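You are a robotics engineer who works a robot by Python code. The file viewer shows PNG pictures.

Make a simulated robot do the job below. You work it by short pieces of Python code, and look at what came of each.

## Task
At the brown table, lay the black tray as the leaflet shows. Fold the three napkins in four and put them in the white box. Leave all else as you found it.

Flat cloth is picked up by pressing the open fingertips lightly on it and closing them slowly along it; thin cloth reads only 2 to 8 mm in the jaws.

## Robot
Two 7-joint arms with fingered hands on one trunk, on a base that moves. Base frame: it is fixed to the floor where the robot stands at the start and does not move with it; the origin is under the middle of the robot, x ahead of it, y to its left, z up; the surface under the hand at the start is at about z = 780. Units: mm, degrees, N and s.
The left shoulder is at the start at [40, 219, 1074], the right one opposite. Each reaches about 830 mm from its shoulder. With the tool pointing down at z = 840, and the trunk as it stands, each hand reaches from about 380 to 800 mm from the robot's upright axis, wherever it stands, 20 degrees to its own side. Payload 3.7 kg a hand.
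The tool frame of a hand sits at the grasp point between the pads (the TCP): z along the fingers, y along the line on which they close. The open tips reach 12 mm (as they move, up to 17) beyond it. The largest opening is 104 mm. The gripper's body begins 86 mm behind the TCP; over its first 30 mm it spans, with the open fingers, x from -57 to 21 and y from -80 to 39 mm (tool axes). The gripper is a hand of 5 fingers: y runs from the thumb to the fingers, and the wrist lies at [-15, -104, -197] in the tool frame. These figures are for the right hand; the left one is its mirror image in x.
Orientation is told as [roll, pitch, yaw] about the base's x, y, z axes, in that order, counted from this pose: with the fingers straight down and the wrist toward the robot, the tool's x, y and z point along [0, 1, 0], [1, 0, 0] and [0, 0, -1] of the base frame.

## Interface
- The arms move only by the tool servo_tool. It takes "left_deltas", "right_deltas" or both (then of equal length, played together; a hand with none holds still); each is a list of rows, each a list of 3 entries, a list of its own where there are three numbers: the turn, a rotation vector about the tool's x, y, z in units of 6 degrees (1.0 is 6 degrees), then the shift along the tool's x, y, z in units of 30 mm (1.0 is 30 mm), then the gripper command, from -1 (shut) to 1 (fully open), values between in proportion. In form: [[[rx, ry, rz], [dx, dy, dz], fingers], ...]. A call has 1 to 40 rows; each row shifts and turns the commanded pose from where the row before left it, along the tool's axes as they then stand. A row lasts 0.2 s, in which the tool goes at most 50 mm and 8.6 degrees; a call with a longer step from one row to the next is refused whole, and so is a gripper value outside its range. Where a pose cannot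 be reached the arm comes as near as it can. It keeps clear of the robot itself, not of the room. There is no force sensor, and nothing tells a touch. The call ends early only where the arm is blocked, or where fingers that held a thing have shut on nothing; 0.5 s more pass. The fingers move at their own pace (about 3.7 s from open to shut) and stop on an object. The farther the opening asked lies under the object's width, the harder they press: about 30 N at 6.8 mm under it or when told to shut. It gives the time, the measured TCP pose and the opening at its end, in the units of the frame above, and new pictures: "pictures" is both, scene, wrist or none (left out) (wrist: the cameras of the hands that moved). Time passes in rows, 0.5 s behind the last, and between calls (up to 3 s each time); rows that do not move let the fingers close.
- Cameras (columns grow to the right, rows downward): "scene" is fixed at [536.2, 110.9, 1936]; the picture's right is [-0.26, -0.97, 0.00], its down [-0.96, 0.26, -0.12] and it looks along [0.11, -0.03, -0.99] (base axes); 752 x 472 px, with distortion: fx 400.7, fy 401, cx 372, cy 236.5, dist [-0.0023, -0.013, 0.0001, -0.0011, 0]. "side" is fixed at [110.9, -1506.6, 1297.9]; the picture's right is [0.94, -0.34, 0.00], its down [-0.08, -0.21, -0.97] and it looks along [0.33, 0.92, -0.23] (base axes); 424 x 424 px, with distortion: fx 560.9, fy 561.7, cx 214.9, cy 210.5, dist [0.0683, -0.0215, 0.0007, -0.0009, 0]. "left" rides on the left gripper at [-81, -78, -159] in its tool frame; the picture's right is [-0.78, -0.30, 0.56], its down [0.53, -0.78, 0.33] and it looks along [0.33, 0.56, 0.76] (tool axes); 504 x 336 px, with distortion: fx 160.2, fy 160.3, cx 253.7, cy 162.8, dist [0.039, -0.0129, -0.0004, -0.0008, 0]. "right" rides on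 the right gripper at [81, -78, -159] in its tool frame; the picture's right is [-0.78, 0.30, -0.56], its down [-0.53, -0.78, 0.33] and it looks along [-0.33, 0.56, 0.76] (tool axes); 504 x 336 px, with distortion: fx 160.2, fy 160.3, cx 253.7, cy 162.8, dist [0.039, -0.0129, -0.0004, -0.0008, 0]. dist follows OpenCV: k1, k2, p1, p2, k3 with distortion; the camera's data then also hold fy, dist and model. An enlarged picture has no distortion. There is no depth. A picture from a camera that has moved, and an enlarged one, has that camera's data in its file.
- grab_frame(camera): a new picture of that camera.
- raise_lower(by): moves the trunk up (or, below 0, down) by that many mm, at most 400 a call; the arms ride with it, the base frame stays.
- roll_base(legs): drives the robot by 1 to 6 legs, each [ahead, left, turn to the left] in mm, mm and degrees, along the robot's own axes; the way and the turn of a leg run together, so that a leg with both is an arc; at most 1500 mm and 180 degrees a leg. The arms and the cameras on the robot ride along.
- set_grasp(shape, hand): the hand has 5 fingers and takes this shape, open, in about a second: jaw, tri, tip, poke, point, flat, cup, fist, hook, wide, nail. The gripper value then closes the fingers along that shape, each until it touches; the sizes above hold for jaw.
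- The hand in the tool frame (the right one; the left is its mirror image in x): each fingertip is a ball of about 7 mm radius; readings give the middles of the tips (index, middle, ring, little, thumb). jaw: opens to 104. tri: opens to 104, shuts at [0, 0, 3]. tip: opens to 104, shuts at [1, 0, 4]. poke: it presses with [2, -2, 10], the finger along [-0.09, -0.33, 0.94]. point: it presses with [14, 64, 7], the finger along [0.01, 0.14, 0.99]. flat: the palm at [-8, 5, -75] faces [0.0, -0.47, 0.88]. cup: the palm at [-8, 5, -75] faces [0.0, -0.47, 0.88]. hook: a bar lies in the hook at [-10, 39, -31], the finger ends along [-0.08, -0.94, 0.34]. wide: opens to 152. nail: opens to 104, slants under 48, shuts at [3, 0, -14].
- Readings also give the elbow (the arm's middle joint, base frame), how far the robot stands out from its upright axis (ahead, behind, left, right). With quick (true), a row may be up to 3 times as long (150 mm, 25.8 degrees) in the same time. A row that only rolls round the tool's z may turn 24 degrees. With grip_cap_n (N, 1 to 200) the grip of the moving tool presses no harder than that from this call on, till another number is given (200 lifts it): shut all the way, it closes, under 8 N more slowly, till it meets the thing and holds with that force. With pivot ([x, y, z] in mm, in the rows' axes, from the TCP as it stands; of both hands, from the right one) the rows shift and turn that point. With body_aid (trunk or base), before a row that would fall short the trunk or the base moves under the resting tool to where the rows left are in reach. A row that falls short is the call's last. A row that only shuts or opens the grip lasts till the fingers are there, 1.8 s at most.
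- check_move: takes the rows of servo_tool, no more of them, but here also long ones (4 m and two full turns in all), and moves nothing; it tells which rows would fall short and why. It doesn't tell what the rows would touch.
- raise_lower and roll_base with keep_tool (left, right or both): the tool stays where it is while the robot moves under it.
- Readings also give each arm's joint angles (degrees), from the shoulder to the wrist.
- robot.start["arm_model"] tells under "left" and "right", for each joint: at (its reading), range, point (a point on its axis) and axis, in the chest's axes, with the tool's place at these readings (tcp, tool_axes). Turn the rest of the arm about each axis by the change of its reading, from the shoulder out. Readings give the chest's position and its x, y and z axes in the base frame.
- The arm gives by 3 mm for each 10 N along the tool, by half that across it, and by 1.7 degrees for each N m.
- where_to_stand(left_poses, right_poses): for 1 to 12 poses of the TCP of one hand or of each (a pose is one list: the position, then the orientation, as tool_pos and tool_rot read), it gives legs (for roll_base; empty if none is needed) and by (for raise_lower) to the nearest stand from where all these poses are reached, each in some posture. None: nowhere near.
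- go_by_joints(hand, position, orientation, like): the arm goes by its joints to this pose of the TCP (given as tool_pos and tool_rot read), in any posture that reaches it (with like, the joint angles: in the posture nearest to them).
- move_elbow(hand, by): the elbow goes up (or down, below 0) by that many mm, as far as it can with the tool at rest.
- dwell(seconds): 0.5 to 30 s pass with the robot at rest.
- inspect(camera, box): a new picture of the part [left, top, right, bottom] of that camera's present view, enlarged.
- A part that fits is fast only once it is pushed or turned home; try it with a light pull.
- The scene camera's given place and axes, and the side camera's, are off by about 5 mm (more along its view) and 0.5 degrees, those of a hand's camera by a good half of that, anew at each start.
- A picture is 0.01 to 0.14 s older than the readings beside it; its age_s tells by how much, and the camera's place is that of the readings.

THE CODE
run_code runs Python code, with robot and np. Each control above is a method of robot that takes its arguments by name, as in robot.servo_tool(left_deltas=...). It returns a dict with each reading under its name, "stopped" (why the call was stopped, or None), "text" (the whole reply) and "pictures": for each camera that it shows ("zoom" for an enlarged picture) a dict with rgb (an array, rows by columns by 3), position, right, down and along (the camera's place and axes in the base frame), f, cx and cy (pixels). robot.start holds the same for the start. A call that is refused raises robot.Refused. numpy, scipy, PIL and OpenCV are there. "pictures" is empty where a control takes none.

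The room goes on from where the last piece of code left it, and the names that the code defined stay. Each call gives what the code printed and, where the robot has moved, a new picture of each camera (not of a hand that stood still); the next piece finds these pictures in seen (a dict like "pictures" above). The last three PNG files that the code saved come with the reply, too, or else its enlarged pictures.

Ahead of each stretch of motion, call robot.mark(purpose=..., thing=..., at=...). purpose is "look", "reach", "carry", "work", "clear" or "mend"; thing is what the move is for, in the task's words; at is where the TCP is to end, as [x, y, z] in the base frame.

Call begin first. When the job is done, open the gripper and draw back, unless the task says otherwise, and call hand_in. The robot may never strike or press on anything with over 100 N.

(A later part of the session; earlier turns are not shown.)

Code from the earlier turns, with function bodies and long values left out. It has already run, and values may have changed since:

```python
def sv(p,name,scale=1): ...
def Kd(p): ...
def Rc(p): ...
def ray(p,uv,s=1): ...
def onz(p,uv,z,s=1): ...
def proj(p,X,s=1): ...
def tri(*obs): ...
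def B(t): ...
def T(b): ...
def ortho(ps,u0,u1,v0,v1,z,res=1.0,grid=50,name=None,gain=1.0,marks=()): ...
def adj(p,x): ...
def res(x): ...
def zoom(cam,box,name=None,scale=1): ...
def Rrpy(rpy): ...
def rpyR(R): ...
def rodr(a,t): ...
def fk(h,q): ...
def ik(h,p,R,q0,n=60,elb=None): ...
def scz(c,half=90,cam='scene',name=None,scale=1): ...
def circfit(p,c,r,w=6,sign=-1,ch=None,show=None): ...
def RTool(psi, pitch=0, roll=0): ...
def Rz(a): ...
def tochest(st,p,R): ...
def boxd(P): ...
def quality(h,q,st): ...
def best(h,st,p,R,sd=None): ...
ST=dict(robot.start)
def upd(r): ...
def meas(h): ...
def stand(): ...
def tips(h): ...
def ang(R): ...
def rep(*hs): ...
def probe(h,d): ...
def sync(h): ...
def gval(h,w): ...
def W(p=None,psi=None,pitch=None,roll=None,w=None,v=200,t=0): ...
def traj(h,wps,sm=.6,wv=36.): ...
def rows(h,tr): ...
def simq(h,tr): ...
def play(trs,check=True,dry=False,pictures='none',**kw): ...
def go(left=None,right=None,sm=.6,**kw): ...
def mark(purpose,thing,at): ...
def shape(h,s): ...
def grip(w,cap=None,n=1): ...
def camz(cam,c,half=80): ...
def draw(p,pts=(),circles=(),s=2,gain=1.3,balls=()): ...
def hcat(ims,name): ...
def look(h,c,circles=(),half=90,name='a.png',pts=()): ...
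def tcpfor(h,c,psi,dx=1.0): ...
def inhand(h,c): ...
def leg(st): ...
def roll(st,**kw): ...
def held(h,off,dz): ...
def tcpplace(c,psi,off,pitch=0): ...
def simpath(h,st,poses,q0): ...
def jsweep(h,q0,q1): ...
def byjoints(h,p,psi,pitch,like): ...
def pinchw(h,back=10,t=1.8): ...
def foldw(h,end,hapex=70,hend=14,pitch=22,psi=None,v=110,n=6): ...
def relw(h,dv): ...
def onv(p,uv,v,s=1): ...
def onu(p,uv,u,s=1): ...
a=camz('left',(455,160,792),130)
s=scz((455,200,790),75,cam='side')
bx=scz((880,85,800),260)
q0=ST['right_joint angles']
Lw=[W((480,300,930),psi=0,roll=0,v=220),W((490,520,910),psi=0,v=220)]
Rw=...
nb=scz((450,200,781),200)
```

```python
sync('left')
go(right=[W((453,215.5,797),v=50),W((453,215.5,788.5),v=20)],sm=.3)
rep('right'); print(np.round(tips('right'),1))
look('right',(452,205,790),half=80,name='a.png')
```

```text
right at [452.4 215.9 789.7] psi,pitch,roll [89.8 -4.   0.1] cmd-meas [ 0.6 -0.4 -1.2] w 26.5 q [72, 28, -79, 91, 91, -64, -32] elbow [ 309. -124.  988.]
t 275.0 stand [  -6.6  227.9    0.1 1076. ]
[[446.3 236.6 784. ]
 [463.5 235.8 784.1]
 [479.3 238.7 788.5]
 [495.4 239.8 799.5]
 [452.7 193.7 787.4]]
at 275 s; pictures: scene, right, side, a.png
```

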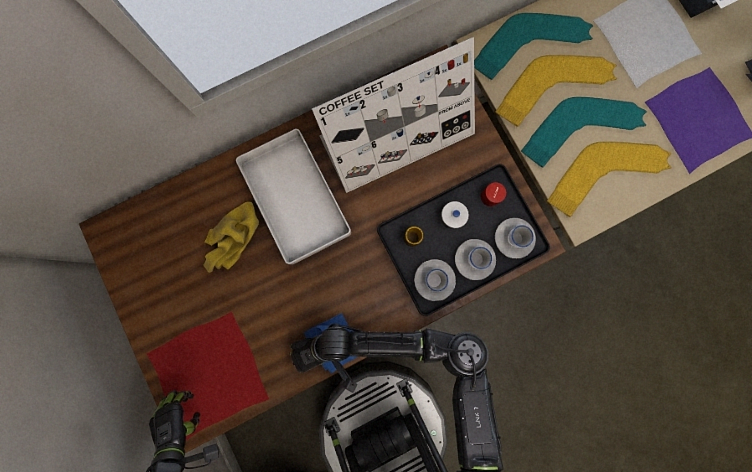

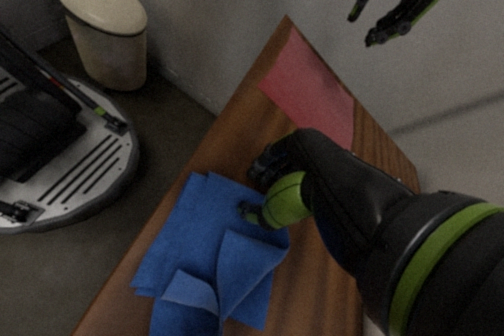

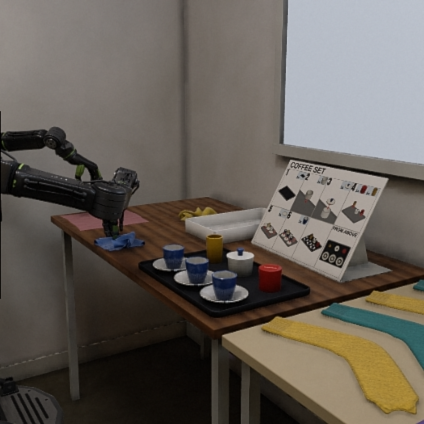

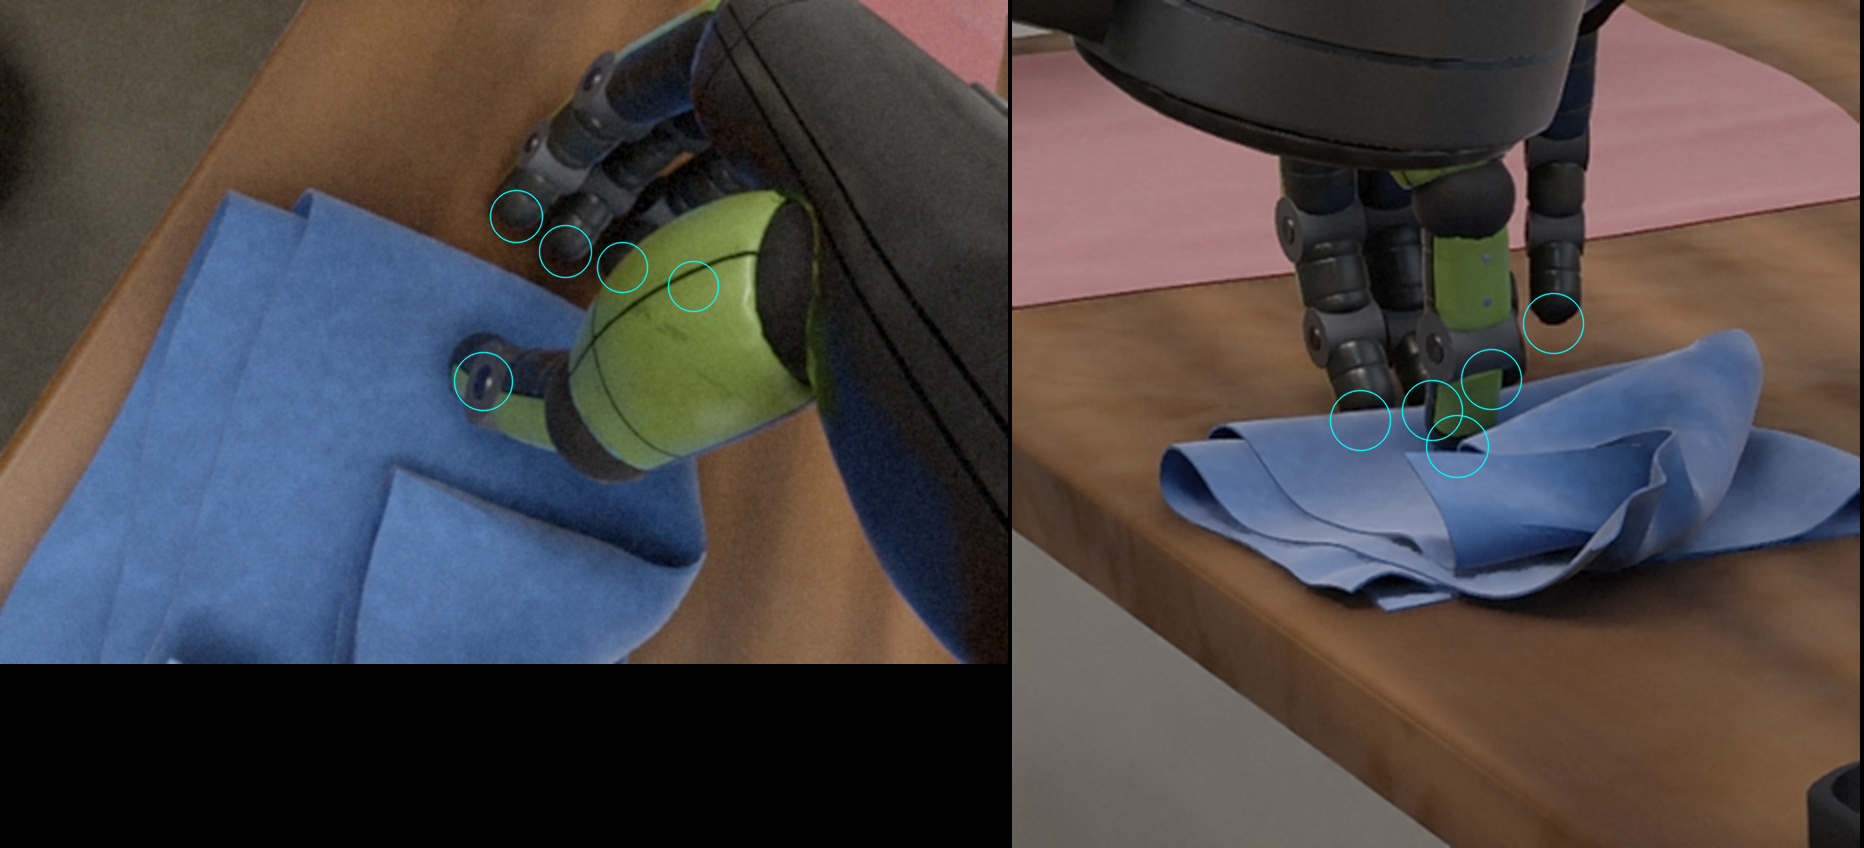

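```python
go(right=[W((453,215.5,787),t=.2),W((453,205,787),w=0,t=1.6)],sm=.2,grip_cap_n=14)
rep('right'); print(np.round(tips('right'),1))
look('right',(452,205,790),half=80,name='a.png')
mark('carry','blue napkin',(900,75,800))
go(right=[W((453,200,822),v=50)],sm=.3)
rep('right')
look('right',(452,190,800),half=90,name='b.png')
```

```text
right at [452.6 205.2 787.7] psi,pitch,roll [89.8 -4.1  0.1] cmd-meas [ 0.4 -0.2 -0.7] w 7.6 q [71, 29, -79, 92, 91, -64, -33] elbow [ 305. -131.  987.]
t 277.6 stand [  -6.6  227.9    0.1 1076. ]
[[446.4 214.1 784.7]
 [464.1 213.1 784.7]
 [479.5 212.9 787.1]
 [494.6 214.5 798.6]
 [451.4 204.4 788.6]]
right at [452.9 199.5 822.1] psi,pitch,roll [89.8 -4.1  0.1] cmd-meas [ 0.1  0.5 -0.1] w 3.2 q [75, 30, -78, 94, 94, -66, -32] elbow [ 307. -138. 1006.]
t 279.2 stand [  -6.6  227.8    0.1 1075.7]
at 280 s; pictures: scene, right, side, a.png, b.png
```

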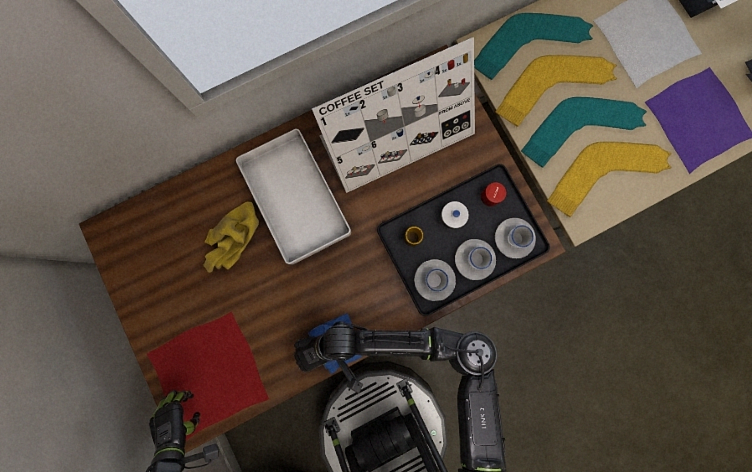

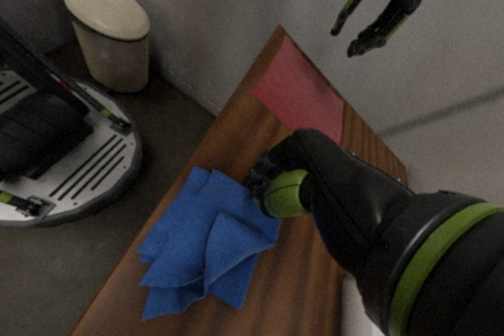

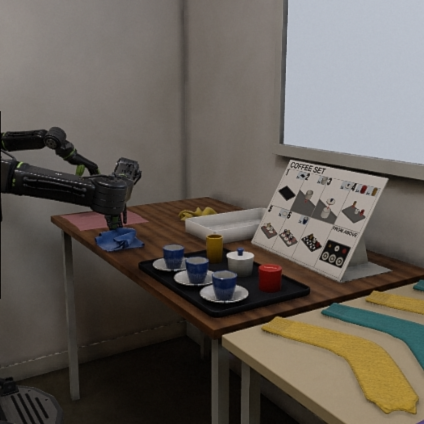

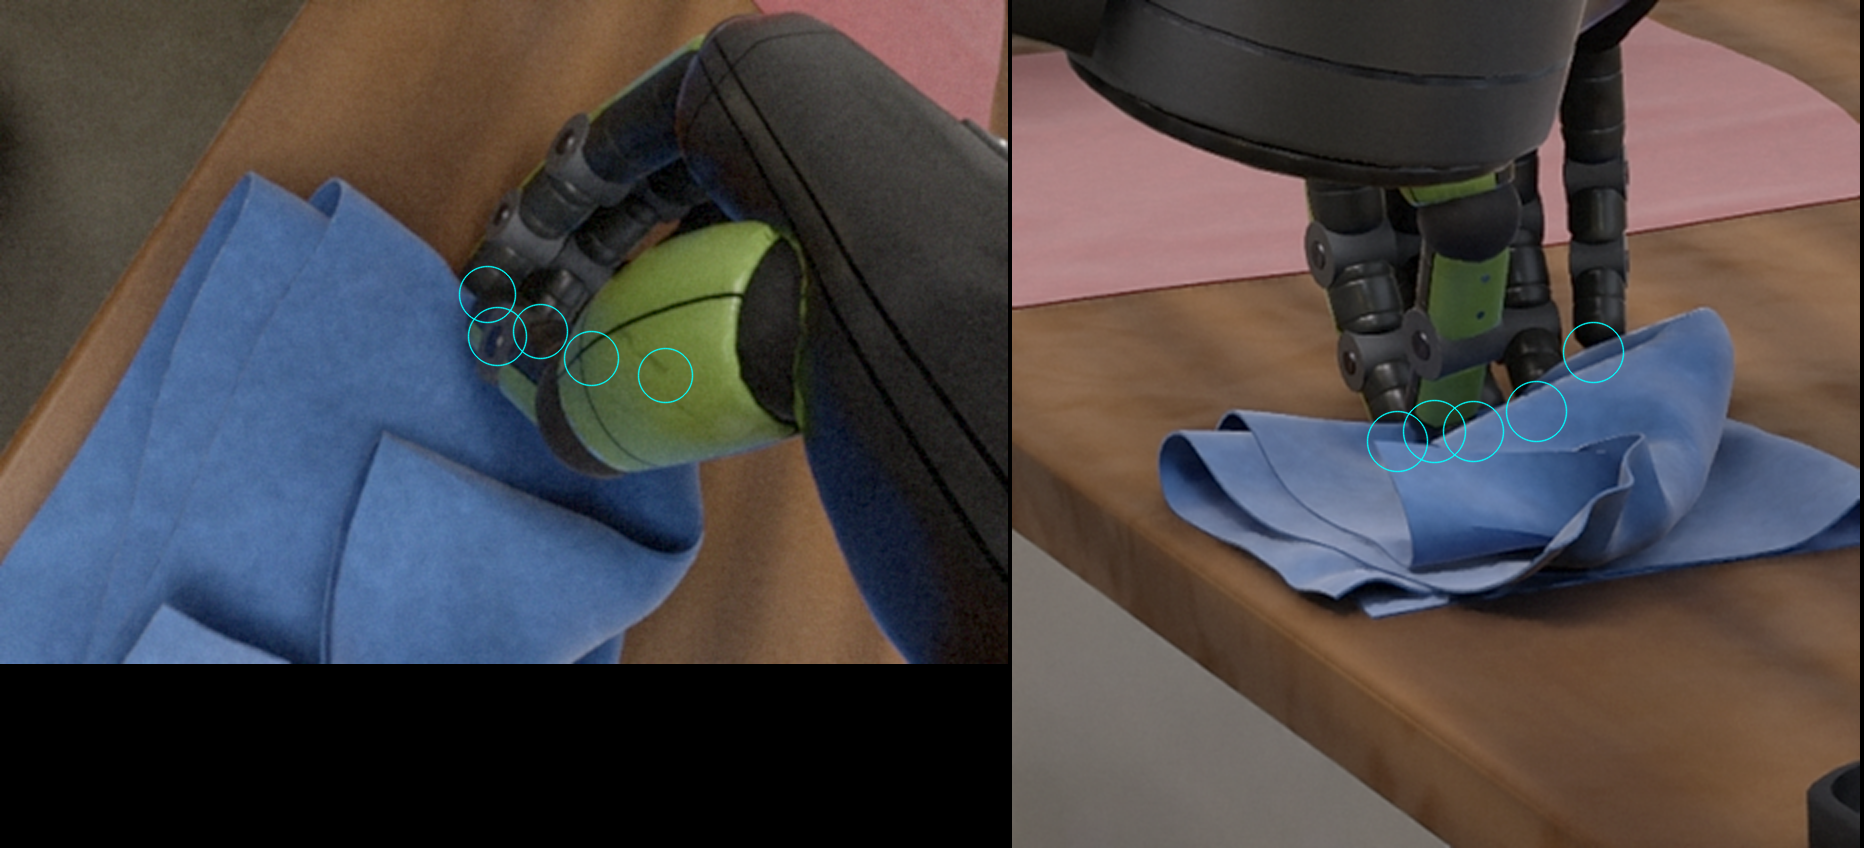

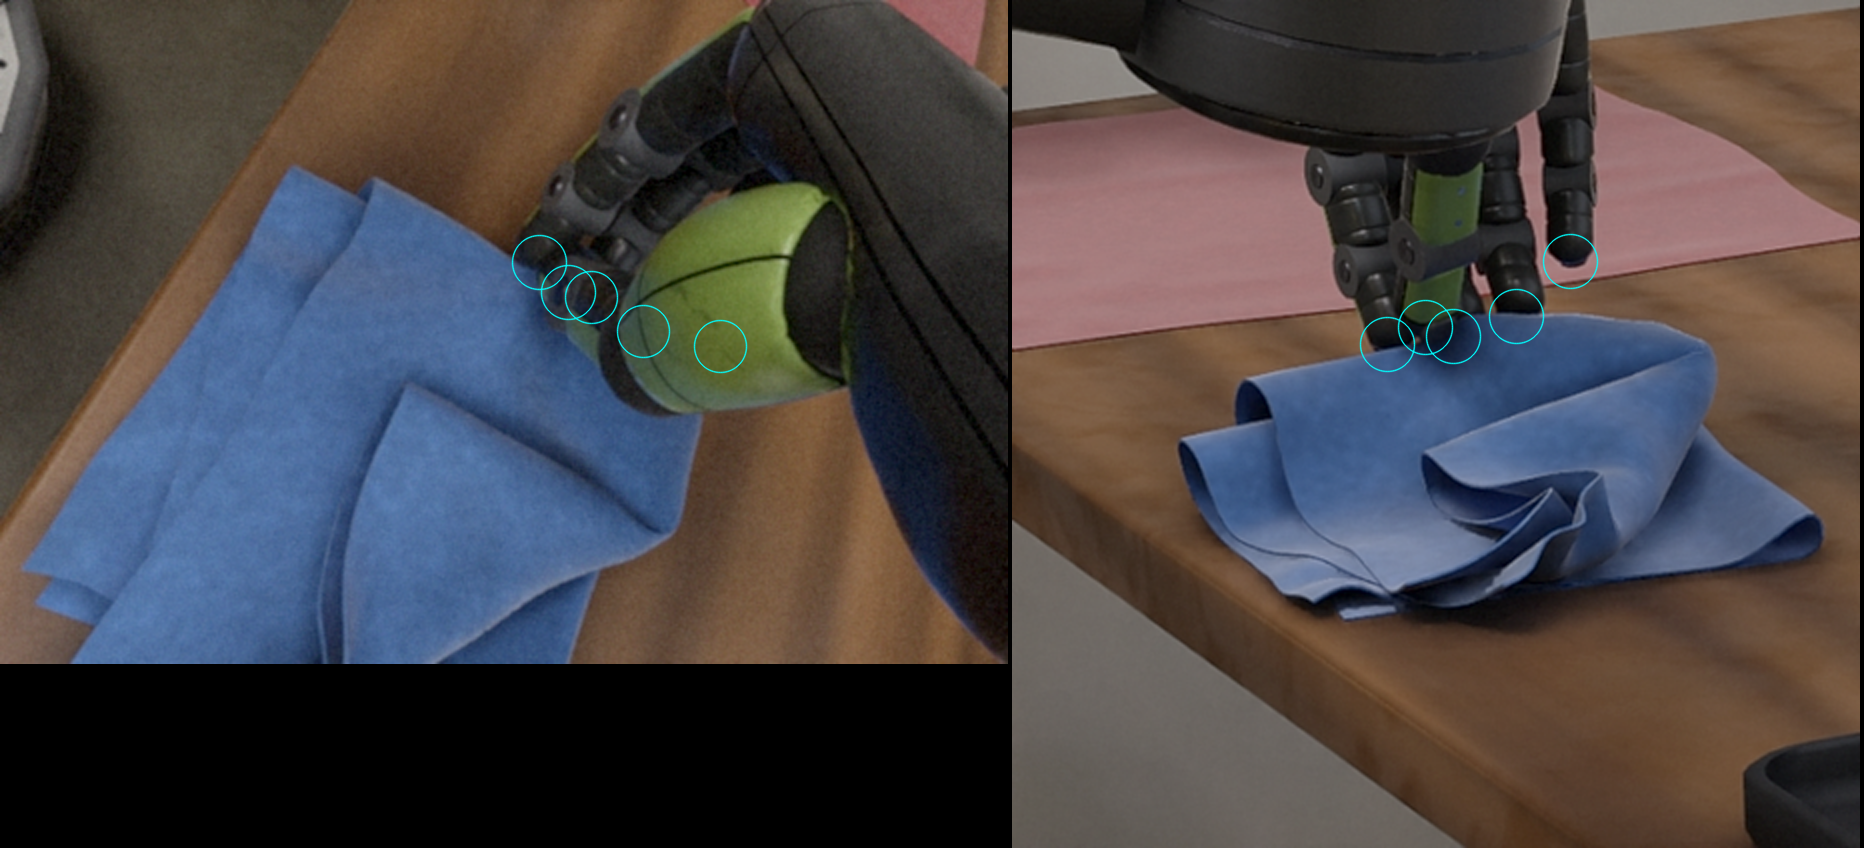

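```python
go(right=[W((455,180,870),v=70),W((462,160,915),pitch=0,v=70)],sm=.4)
rep('right')
look('right',(458,155,850),half=130,name='a.png')
a=camz('left',(458,160,850),130); sv(a['rgb'],'b.png')
```

```text
right at [461.4 159.8 914.9] psi,pitch,roll [90.1 -0.1  0.4] cmd-meas [0.6 0.2 0.1] w 3.0 q [81, 36, -71, 94, 105, -74, -35] elbow [ 297. -166. 1043.]
t 282.1 stand [  -6.6  227.9    0.1 1076.1]
at 283 s; pictures: scene, right, side, a.png, b.png
```

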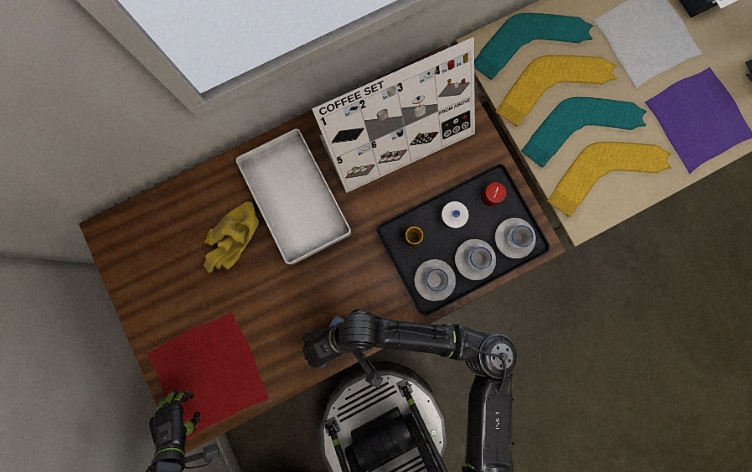

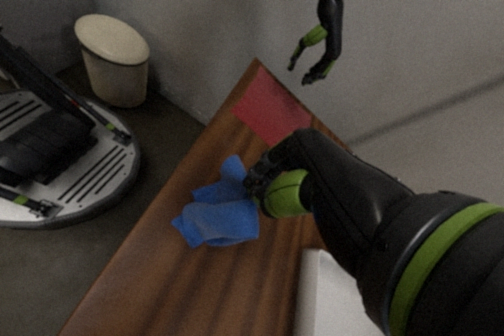

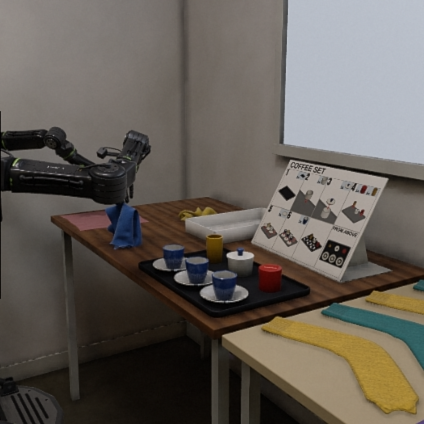

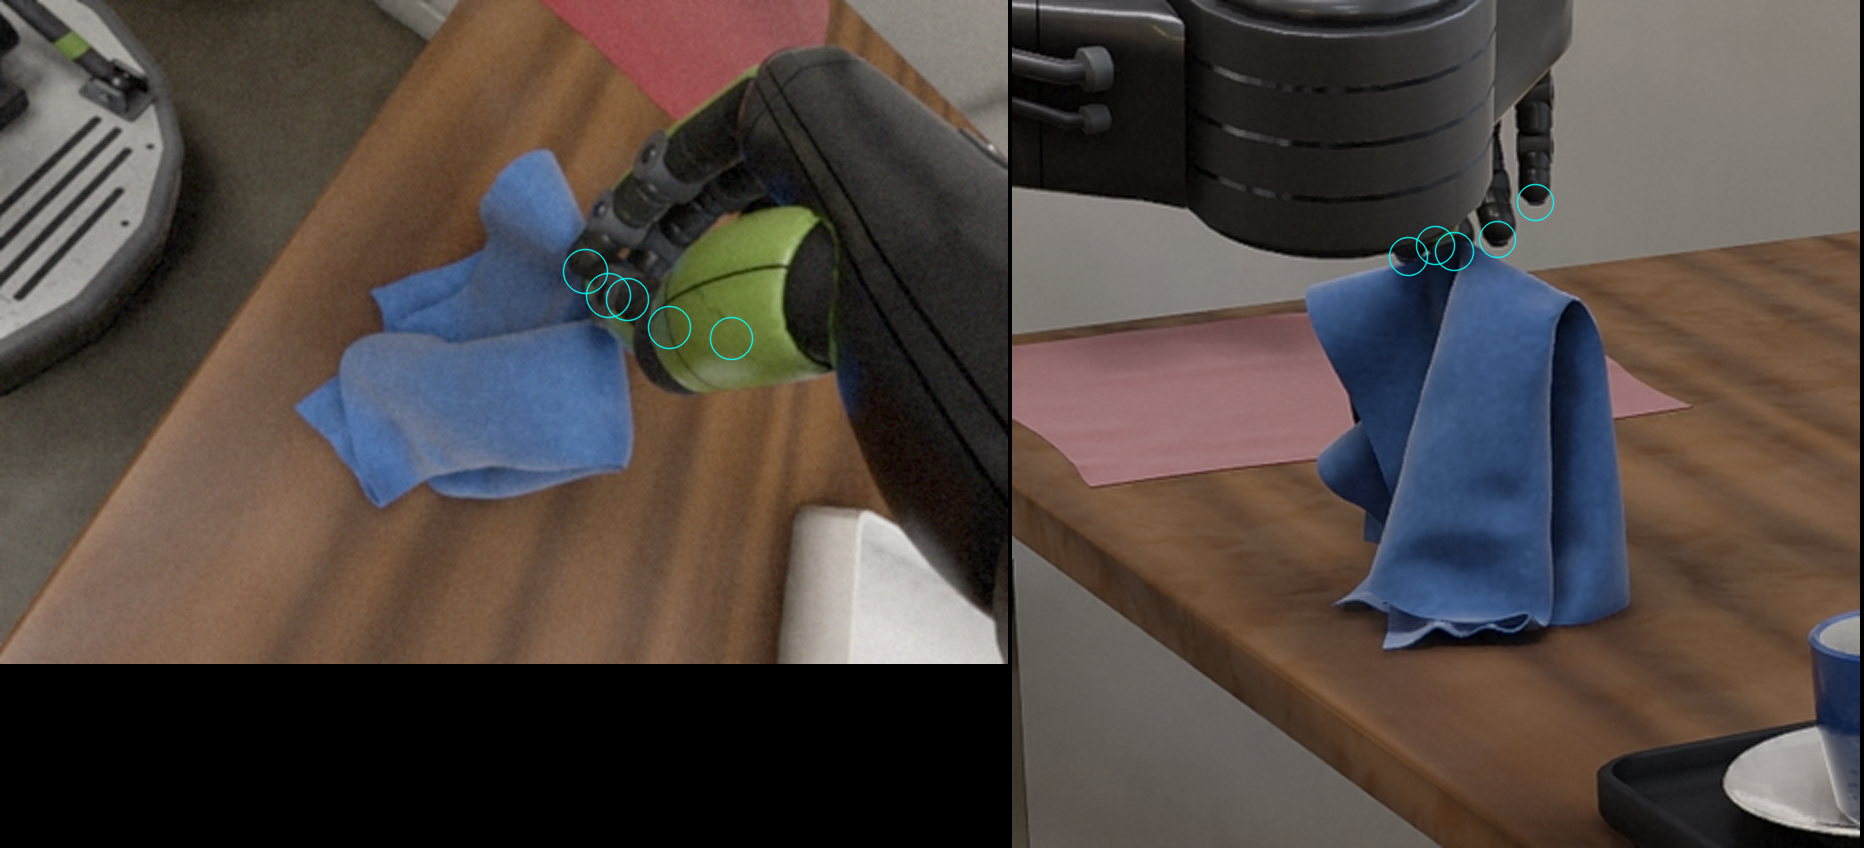

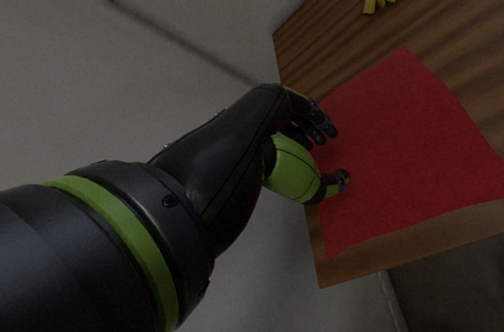

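```python
s=scz((440,150,845),85,cam='side'); 
import cv2
sv(cv2.resize(s['rgb'],None,fx=2.2,fy=2.2,interpolation=cv2.INTER_CUBIC),'a.png')
a=camz('right',(440,150,840),75); sv(cv2.resize(np.clip(a['rgb']*1.25,0,255).astype(np.uint8),None,fx=2.2,fy=2.2,interpolation=cv2.INTER_CUBIC),'b.png')
```

```text
at 283 s; pictures: a.png, b.png
```

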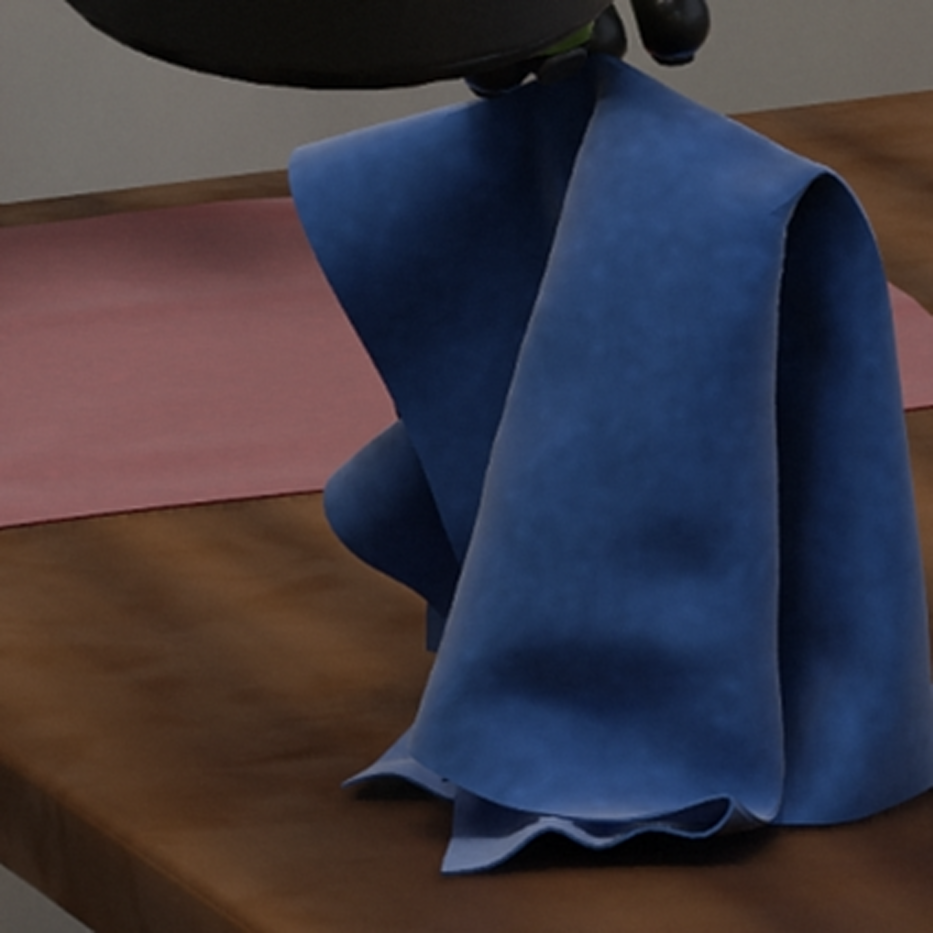

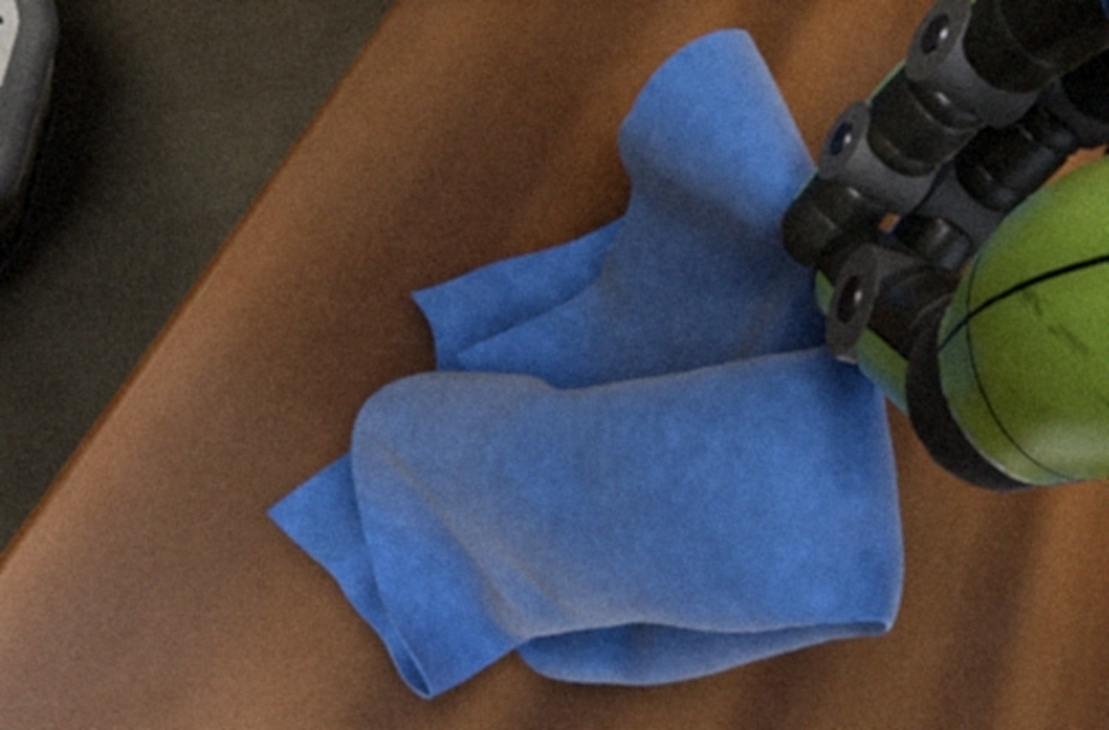

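```python
for nm,uv in dict(C2=(428,697),C1=(270,512),C3=(412,292),bend=(540,675)).items(): print(nm,T(onz(a,uv,783,2.2)).round())
for nm,uv in dict(C2=(765,823),C1=(443,872),x=(343,785),bend=(900,810)).items(): print('side',nm,T(onz(s,uv,783,2.2)).round())
```

```text
C2 [462.  91. 783.]
C1 [413. 111. 783.]
C3 [415. 167. 783.]
bend [484. 103. 783.]
side C2 [477. 105. 783.]
side C1 [416. 107. 783.]
side x [421. 168. 783.]
side bend [501. 100. 783.]
at 283 s; pictures: none, as the robot has not moved
```

```python
mark('mend','blue napkin',(458,212,802))
go(right=[W((460,190,875),v=80),W((458,208,830),v=80),W((458,212,804),v=60)],sm=.4)
rep('right')
look('right',(458,160,795),half=110,name='a.png')
```

```text
right at [457.6 212.  803.6] psi,pitch,roll [90.2 -0.  -0.1] cmd-meas [0.4 0.  0.4] w 2.2 q [71, 30, -77, 91, 94, -62, -36] elbow [ 303. -134.  990.]
t 285.4 stand [  -6.6  227.9    0.1 1077. ]
at 285 s; pictures: scene, right, side, a.png
```

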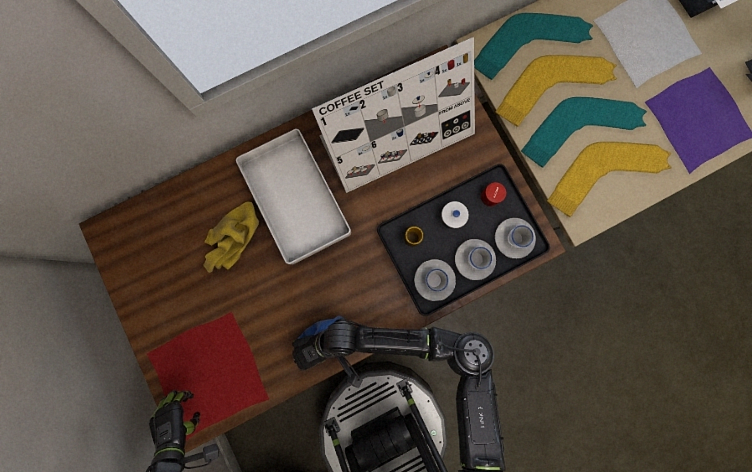

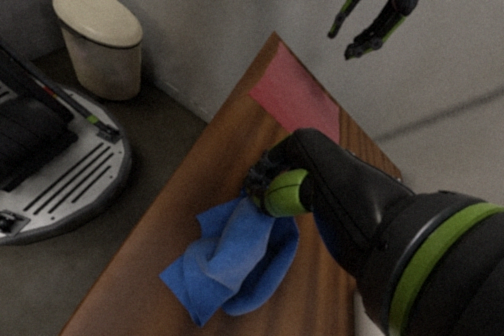

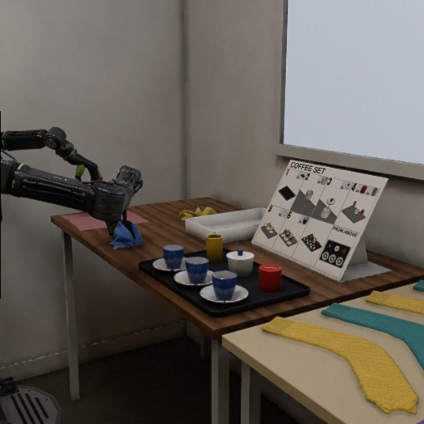

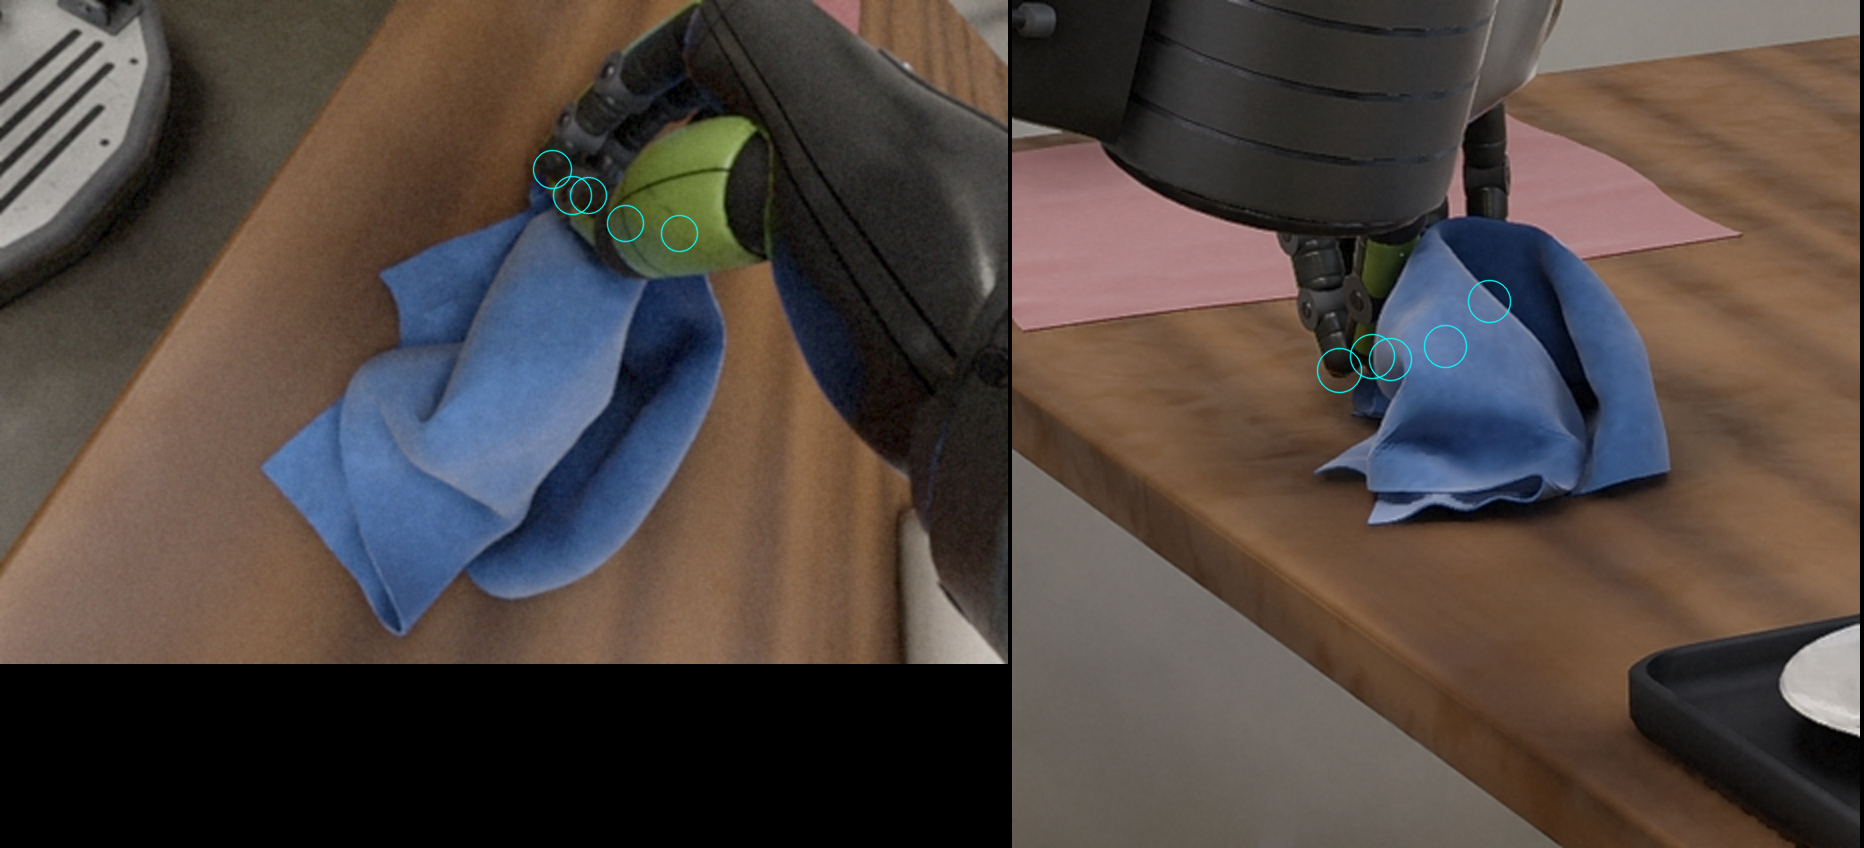

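```python
Rw=[W((458,220,806),w=24,t=1.0),W((455,232,860),v=90),W((455,200,910),psi=70,w=30,v=150),W((470,-10,920),psi=15,pitch=2,v=200)]
go(right=Rw,sm=.5)
rep('right')
nb=scz((470,170,790),130)
ortho(nb,370,570,50,290,786,.3,grid=20,name='b.png',gain=1.3)
a=camz('right',(470,160,795),100); s=scz((470,160,800),90,cam='side')
hcat([draw(a),draw(s)],'a.png')
```

```text
right at [469.1  -9.4 919.5] psi,pitch,roll [14.9  1.9  0.3] cmd-meas [ 0.9 -0.6  0.5] w 27.8 q [82, 66, -73, 120, 68, -70, 41] elbow [ 179. -274. 1061.]
t 290.7 stand [  -6.6  227.9    0.1 1074.7]
at 291 s; pictures: scene, right, side, b.png, a.png
```

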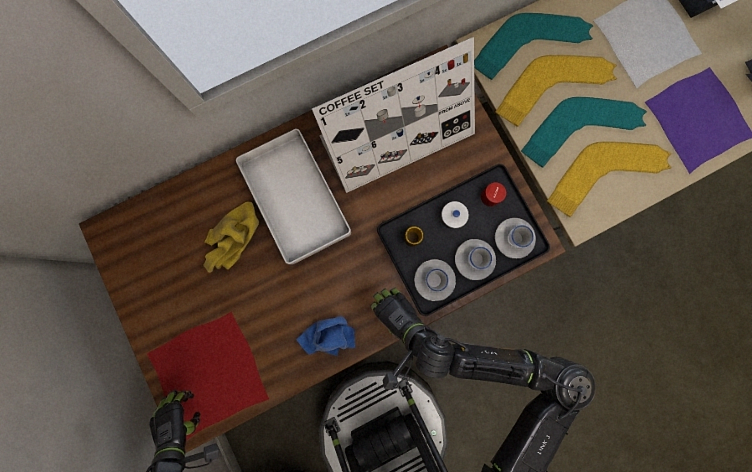

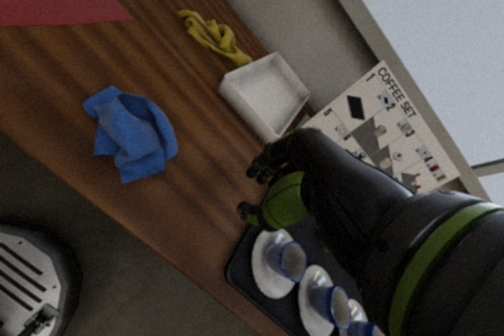

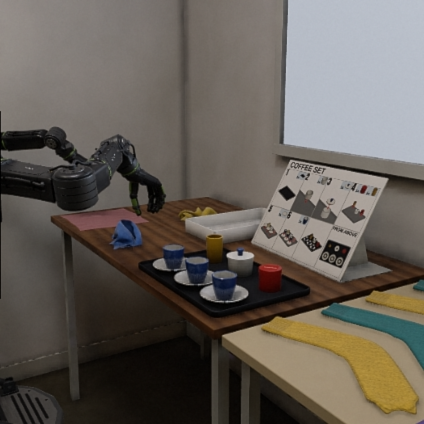

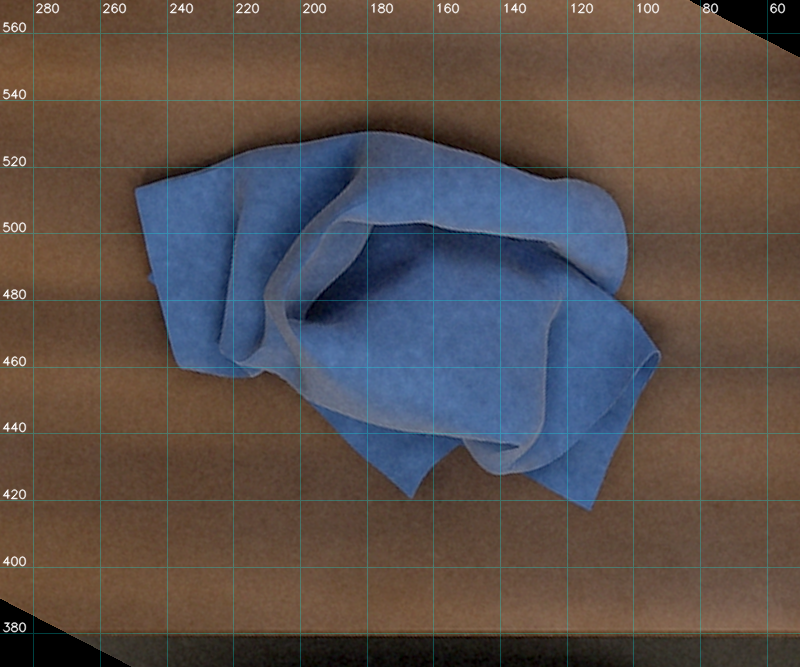

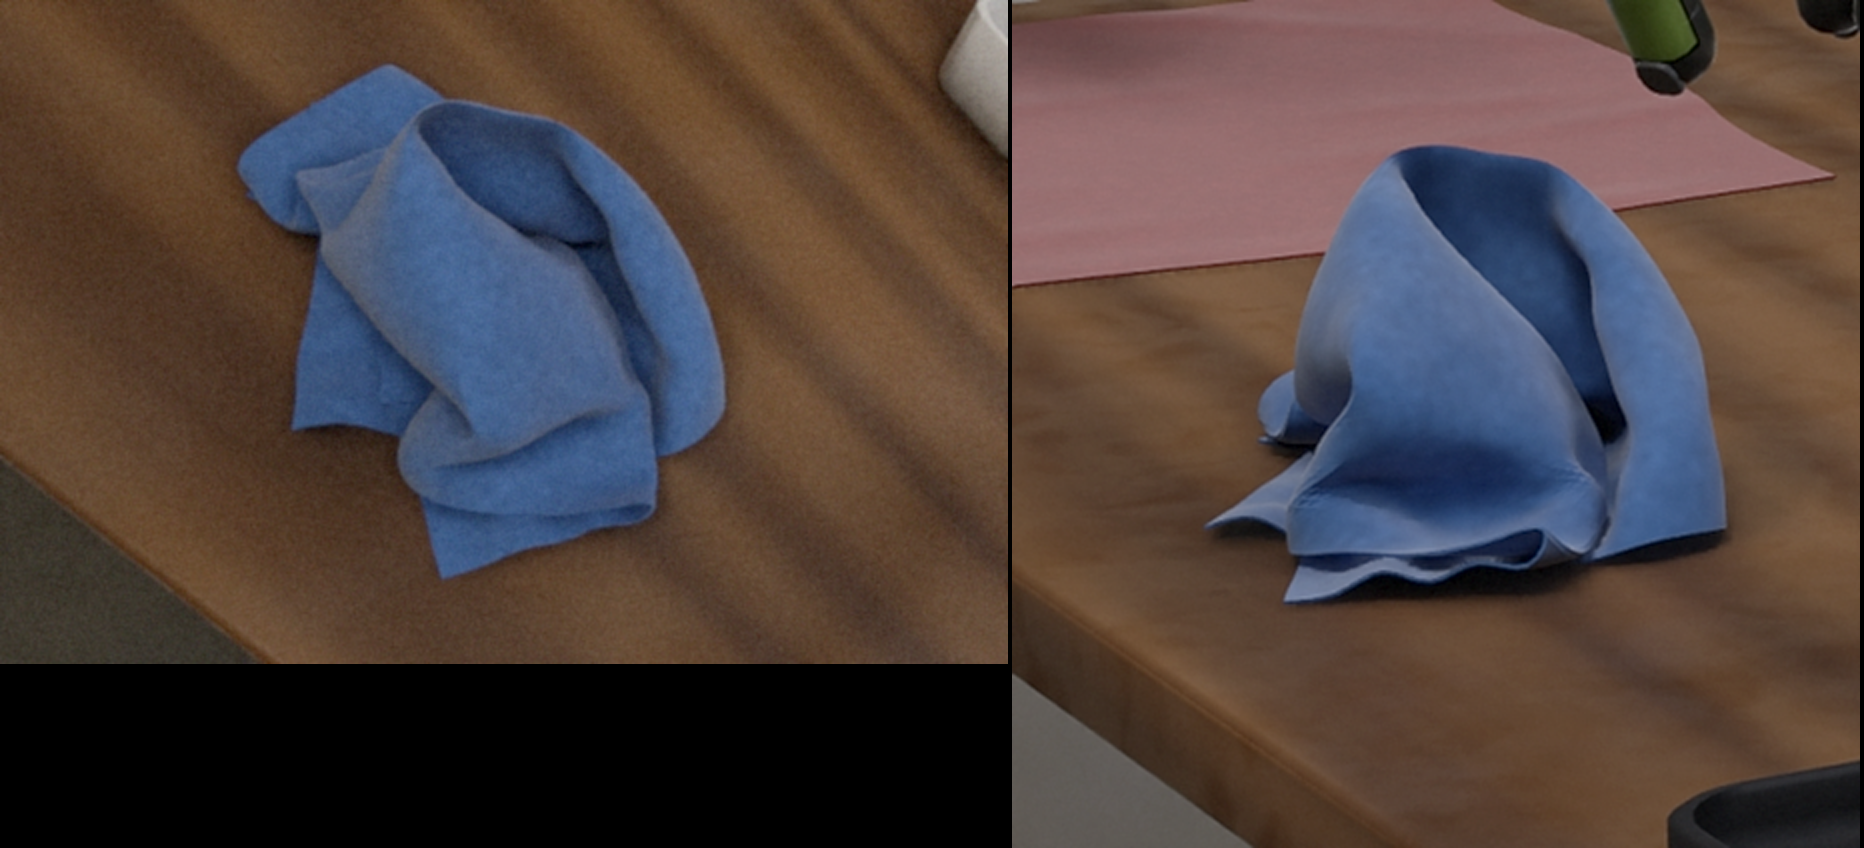

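```python
mark('mend','blue napkin corner',(392,64,786))
go(right=[W((415,80,850),psi=25,pitch=-4,w=13,v=160),W((418,106,812),v=90),W((419,107,800),v=40)],sm=.4)
rep('right'); print(np.round(tips('right'),1))
tp=tips('right')
look('right',(430,112,788),half=60,name='a.png',pts=[(tp[0][0],tp[0][1],778),(tp[1][0],tp[1][1],778)])
```

```text
right at [417.8 107.9 799.5] psi,pitch,roll [24.9 -3.9 -0. ] cmd-meas [ 1.2 -0.9  0.5] w 14.6 q [71, 50, -83, 125, 49, -70, 54] elbow [ 242. -221. 1006.]
t 293.2 stand [  -6.6  227.9    0.1 1076.5]
[[427.5 119.8 794.7]
 [435.2 102.7 794.8]
 [441.9  89.5 798.6]
 [451.4  76.2 810. ]
 [404.5 101.5 797.2]]
at 293 s; pictures: scene, right, side, a.png
```

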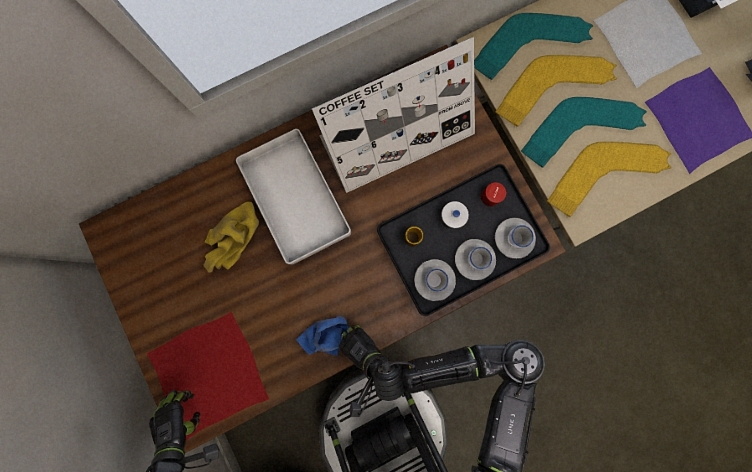

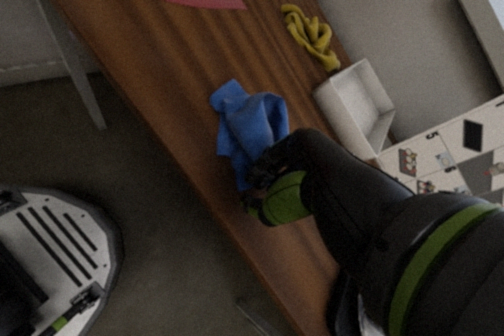

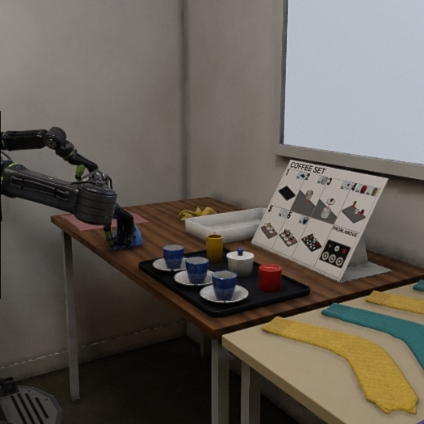

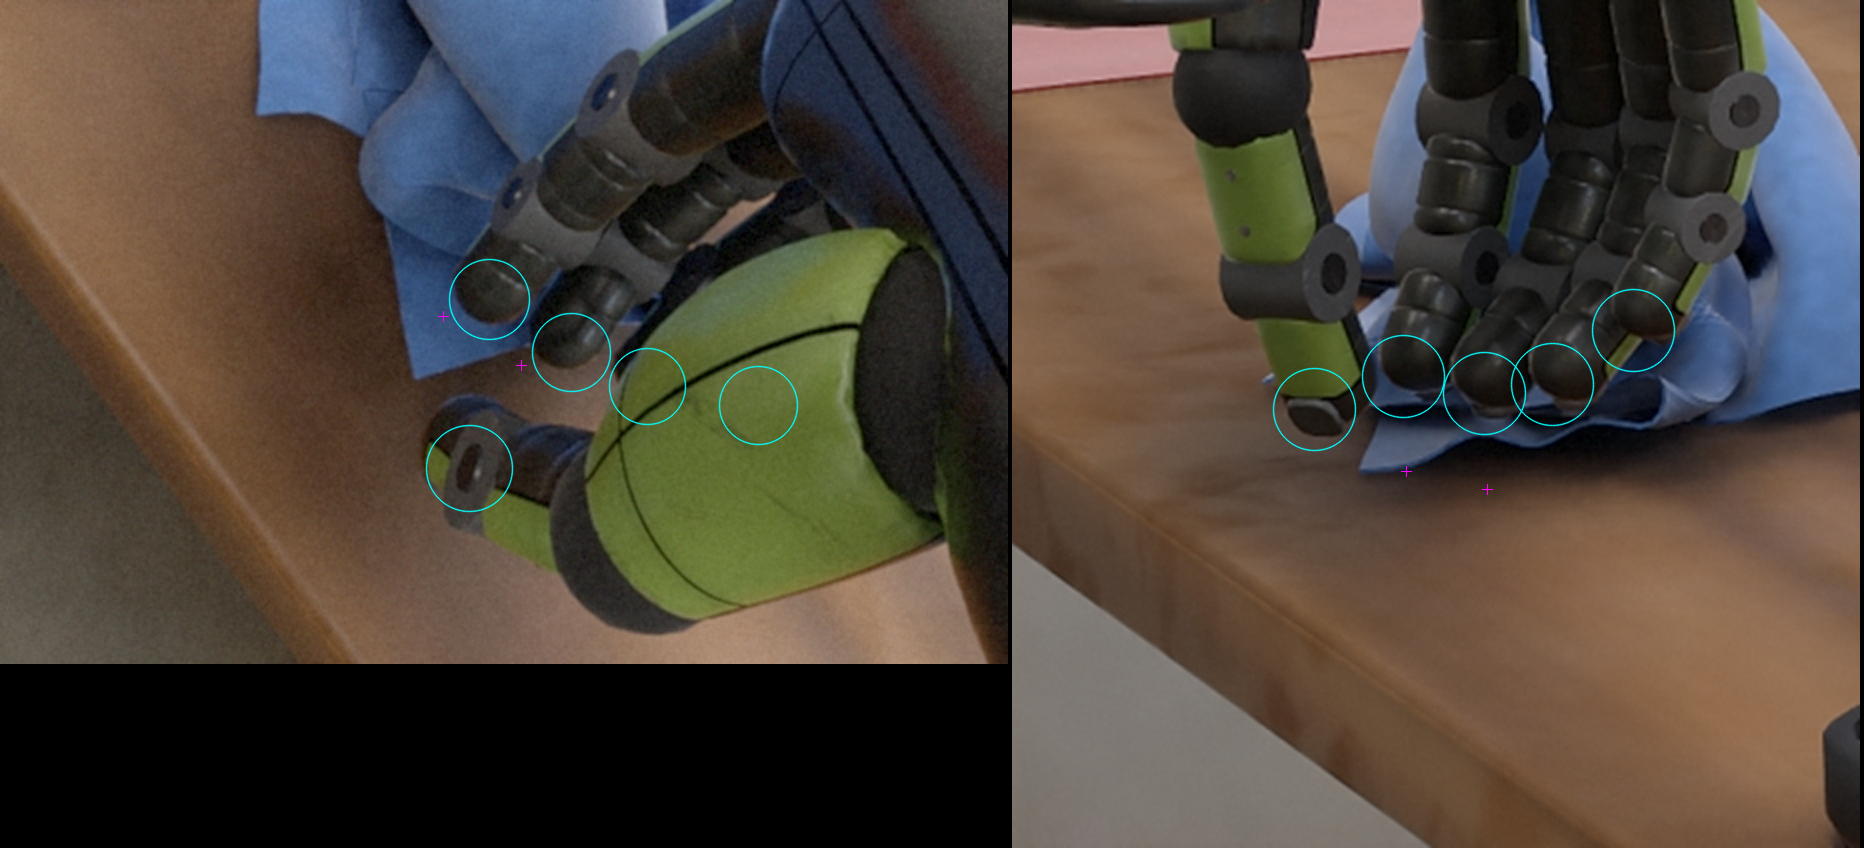

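```python
go(right=[W((420,108.5,787),v=25),W(t=.3),W((394,66,787),v=45)],sm=.3)
rep('right'); print(np.round(tips('right'),1))
look('right',(425,100,788),half=85,name='a.png')
nb=scz((470,150,790),130)
ortho(nb,360,570,20,290,786,.35,grid=20,name='b.png',gain=1.3)
```

```text
right at [394.5  68.3 790.8] psi,pitch,roll [25.  -3.2  0.1] cmd-meas [-0.5 -2.3 -3.8] w 13.5 q [69, 59, -84, 130, 48, -64, 52] elbow [ 200. -255. 1014.]
t 295.9 stand [  -6.6  227.9    0.1 1075.7]
[[403.1  79.  786. ]
 [411.   65.2 785.3]
 [418.7  49.8 790.1]
 [428.   36.5 801.4]
 [381.2  61.9 788.3]]
at 296 s; pictures: scene, right, side, a.png, b.png
```

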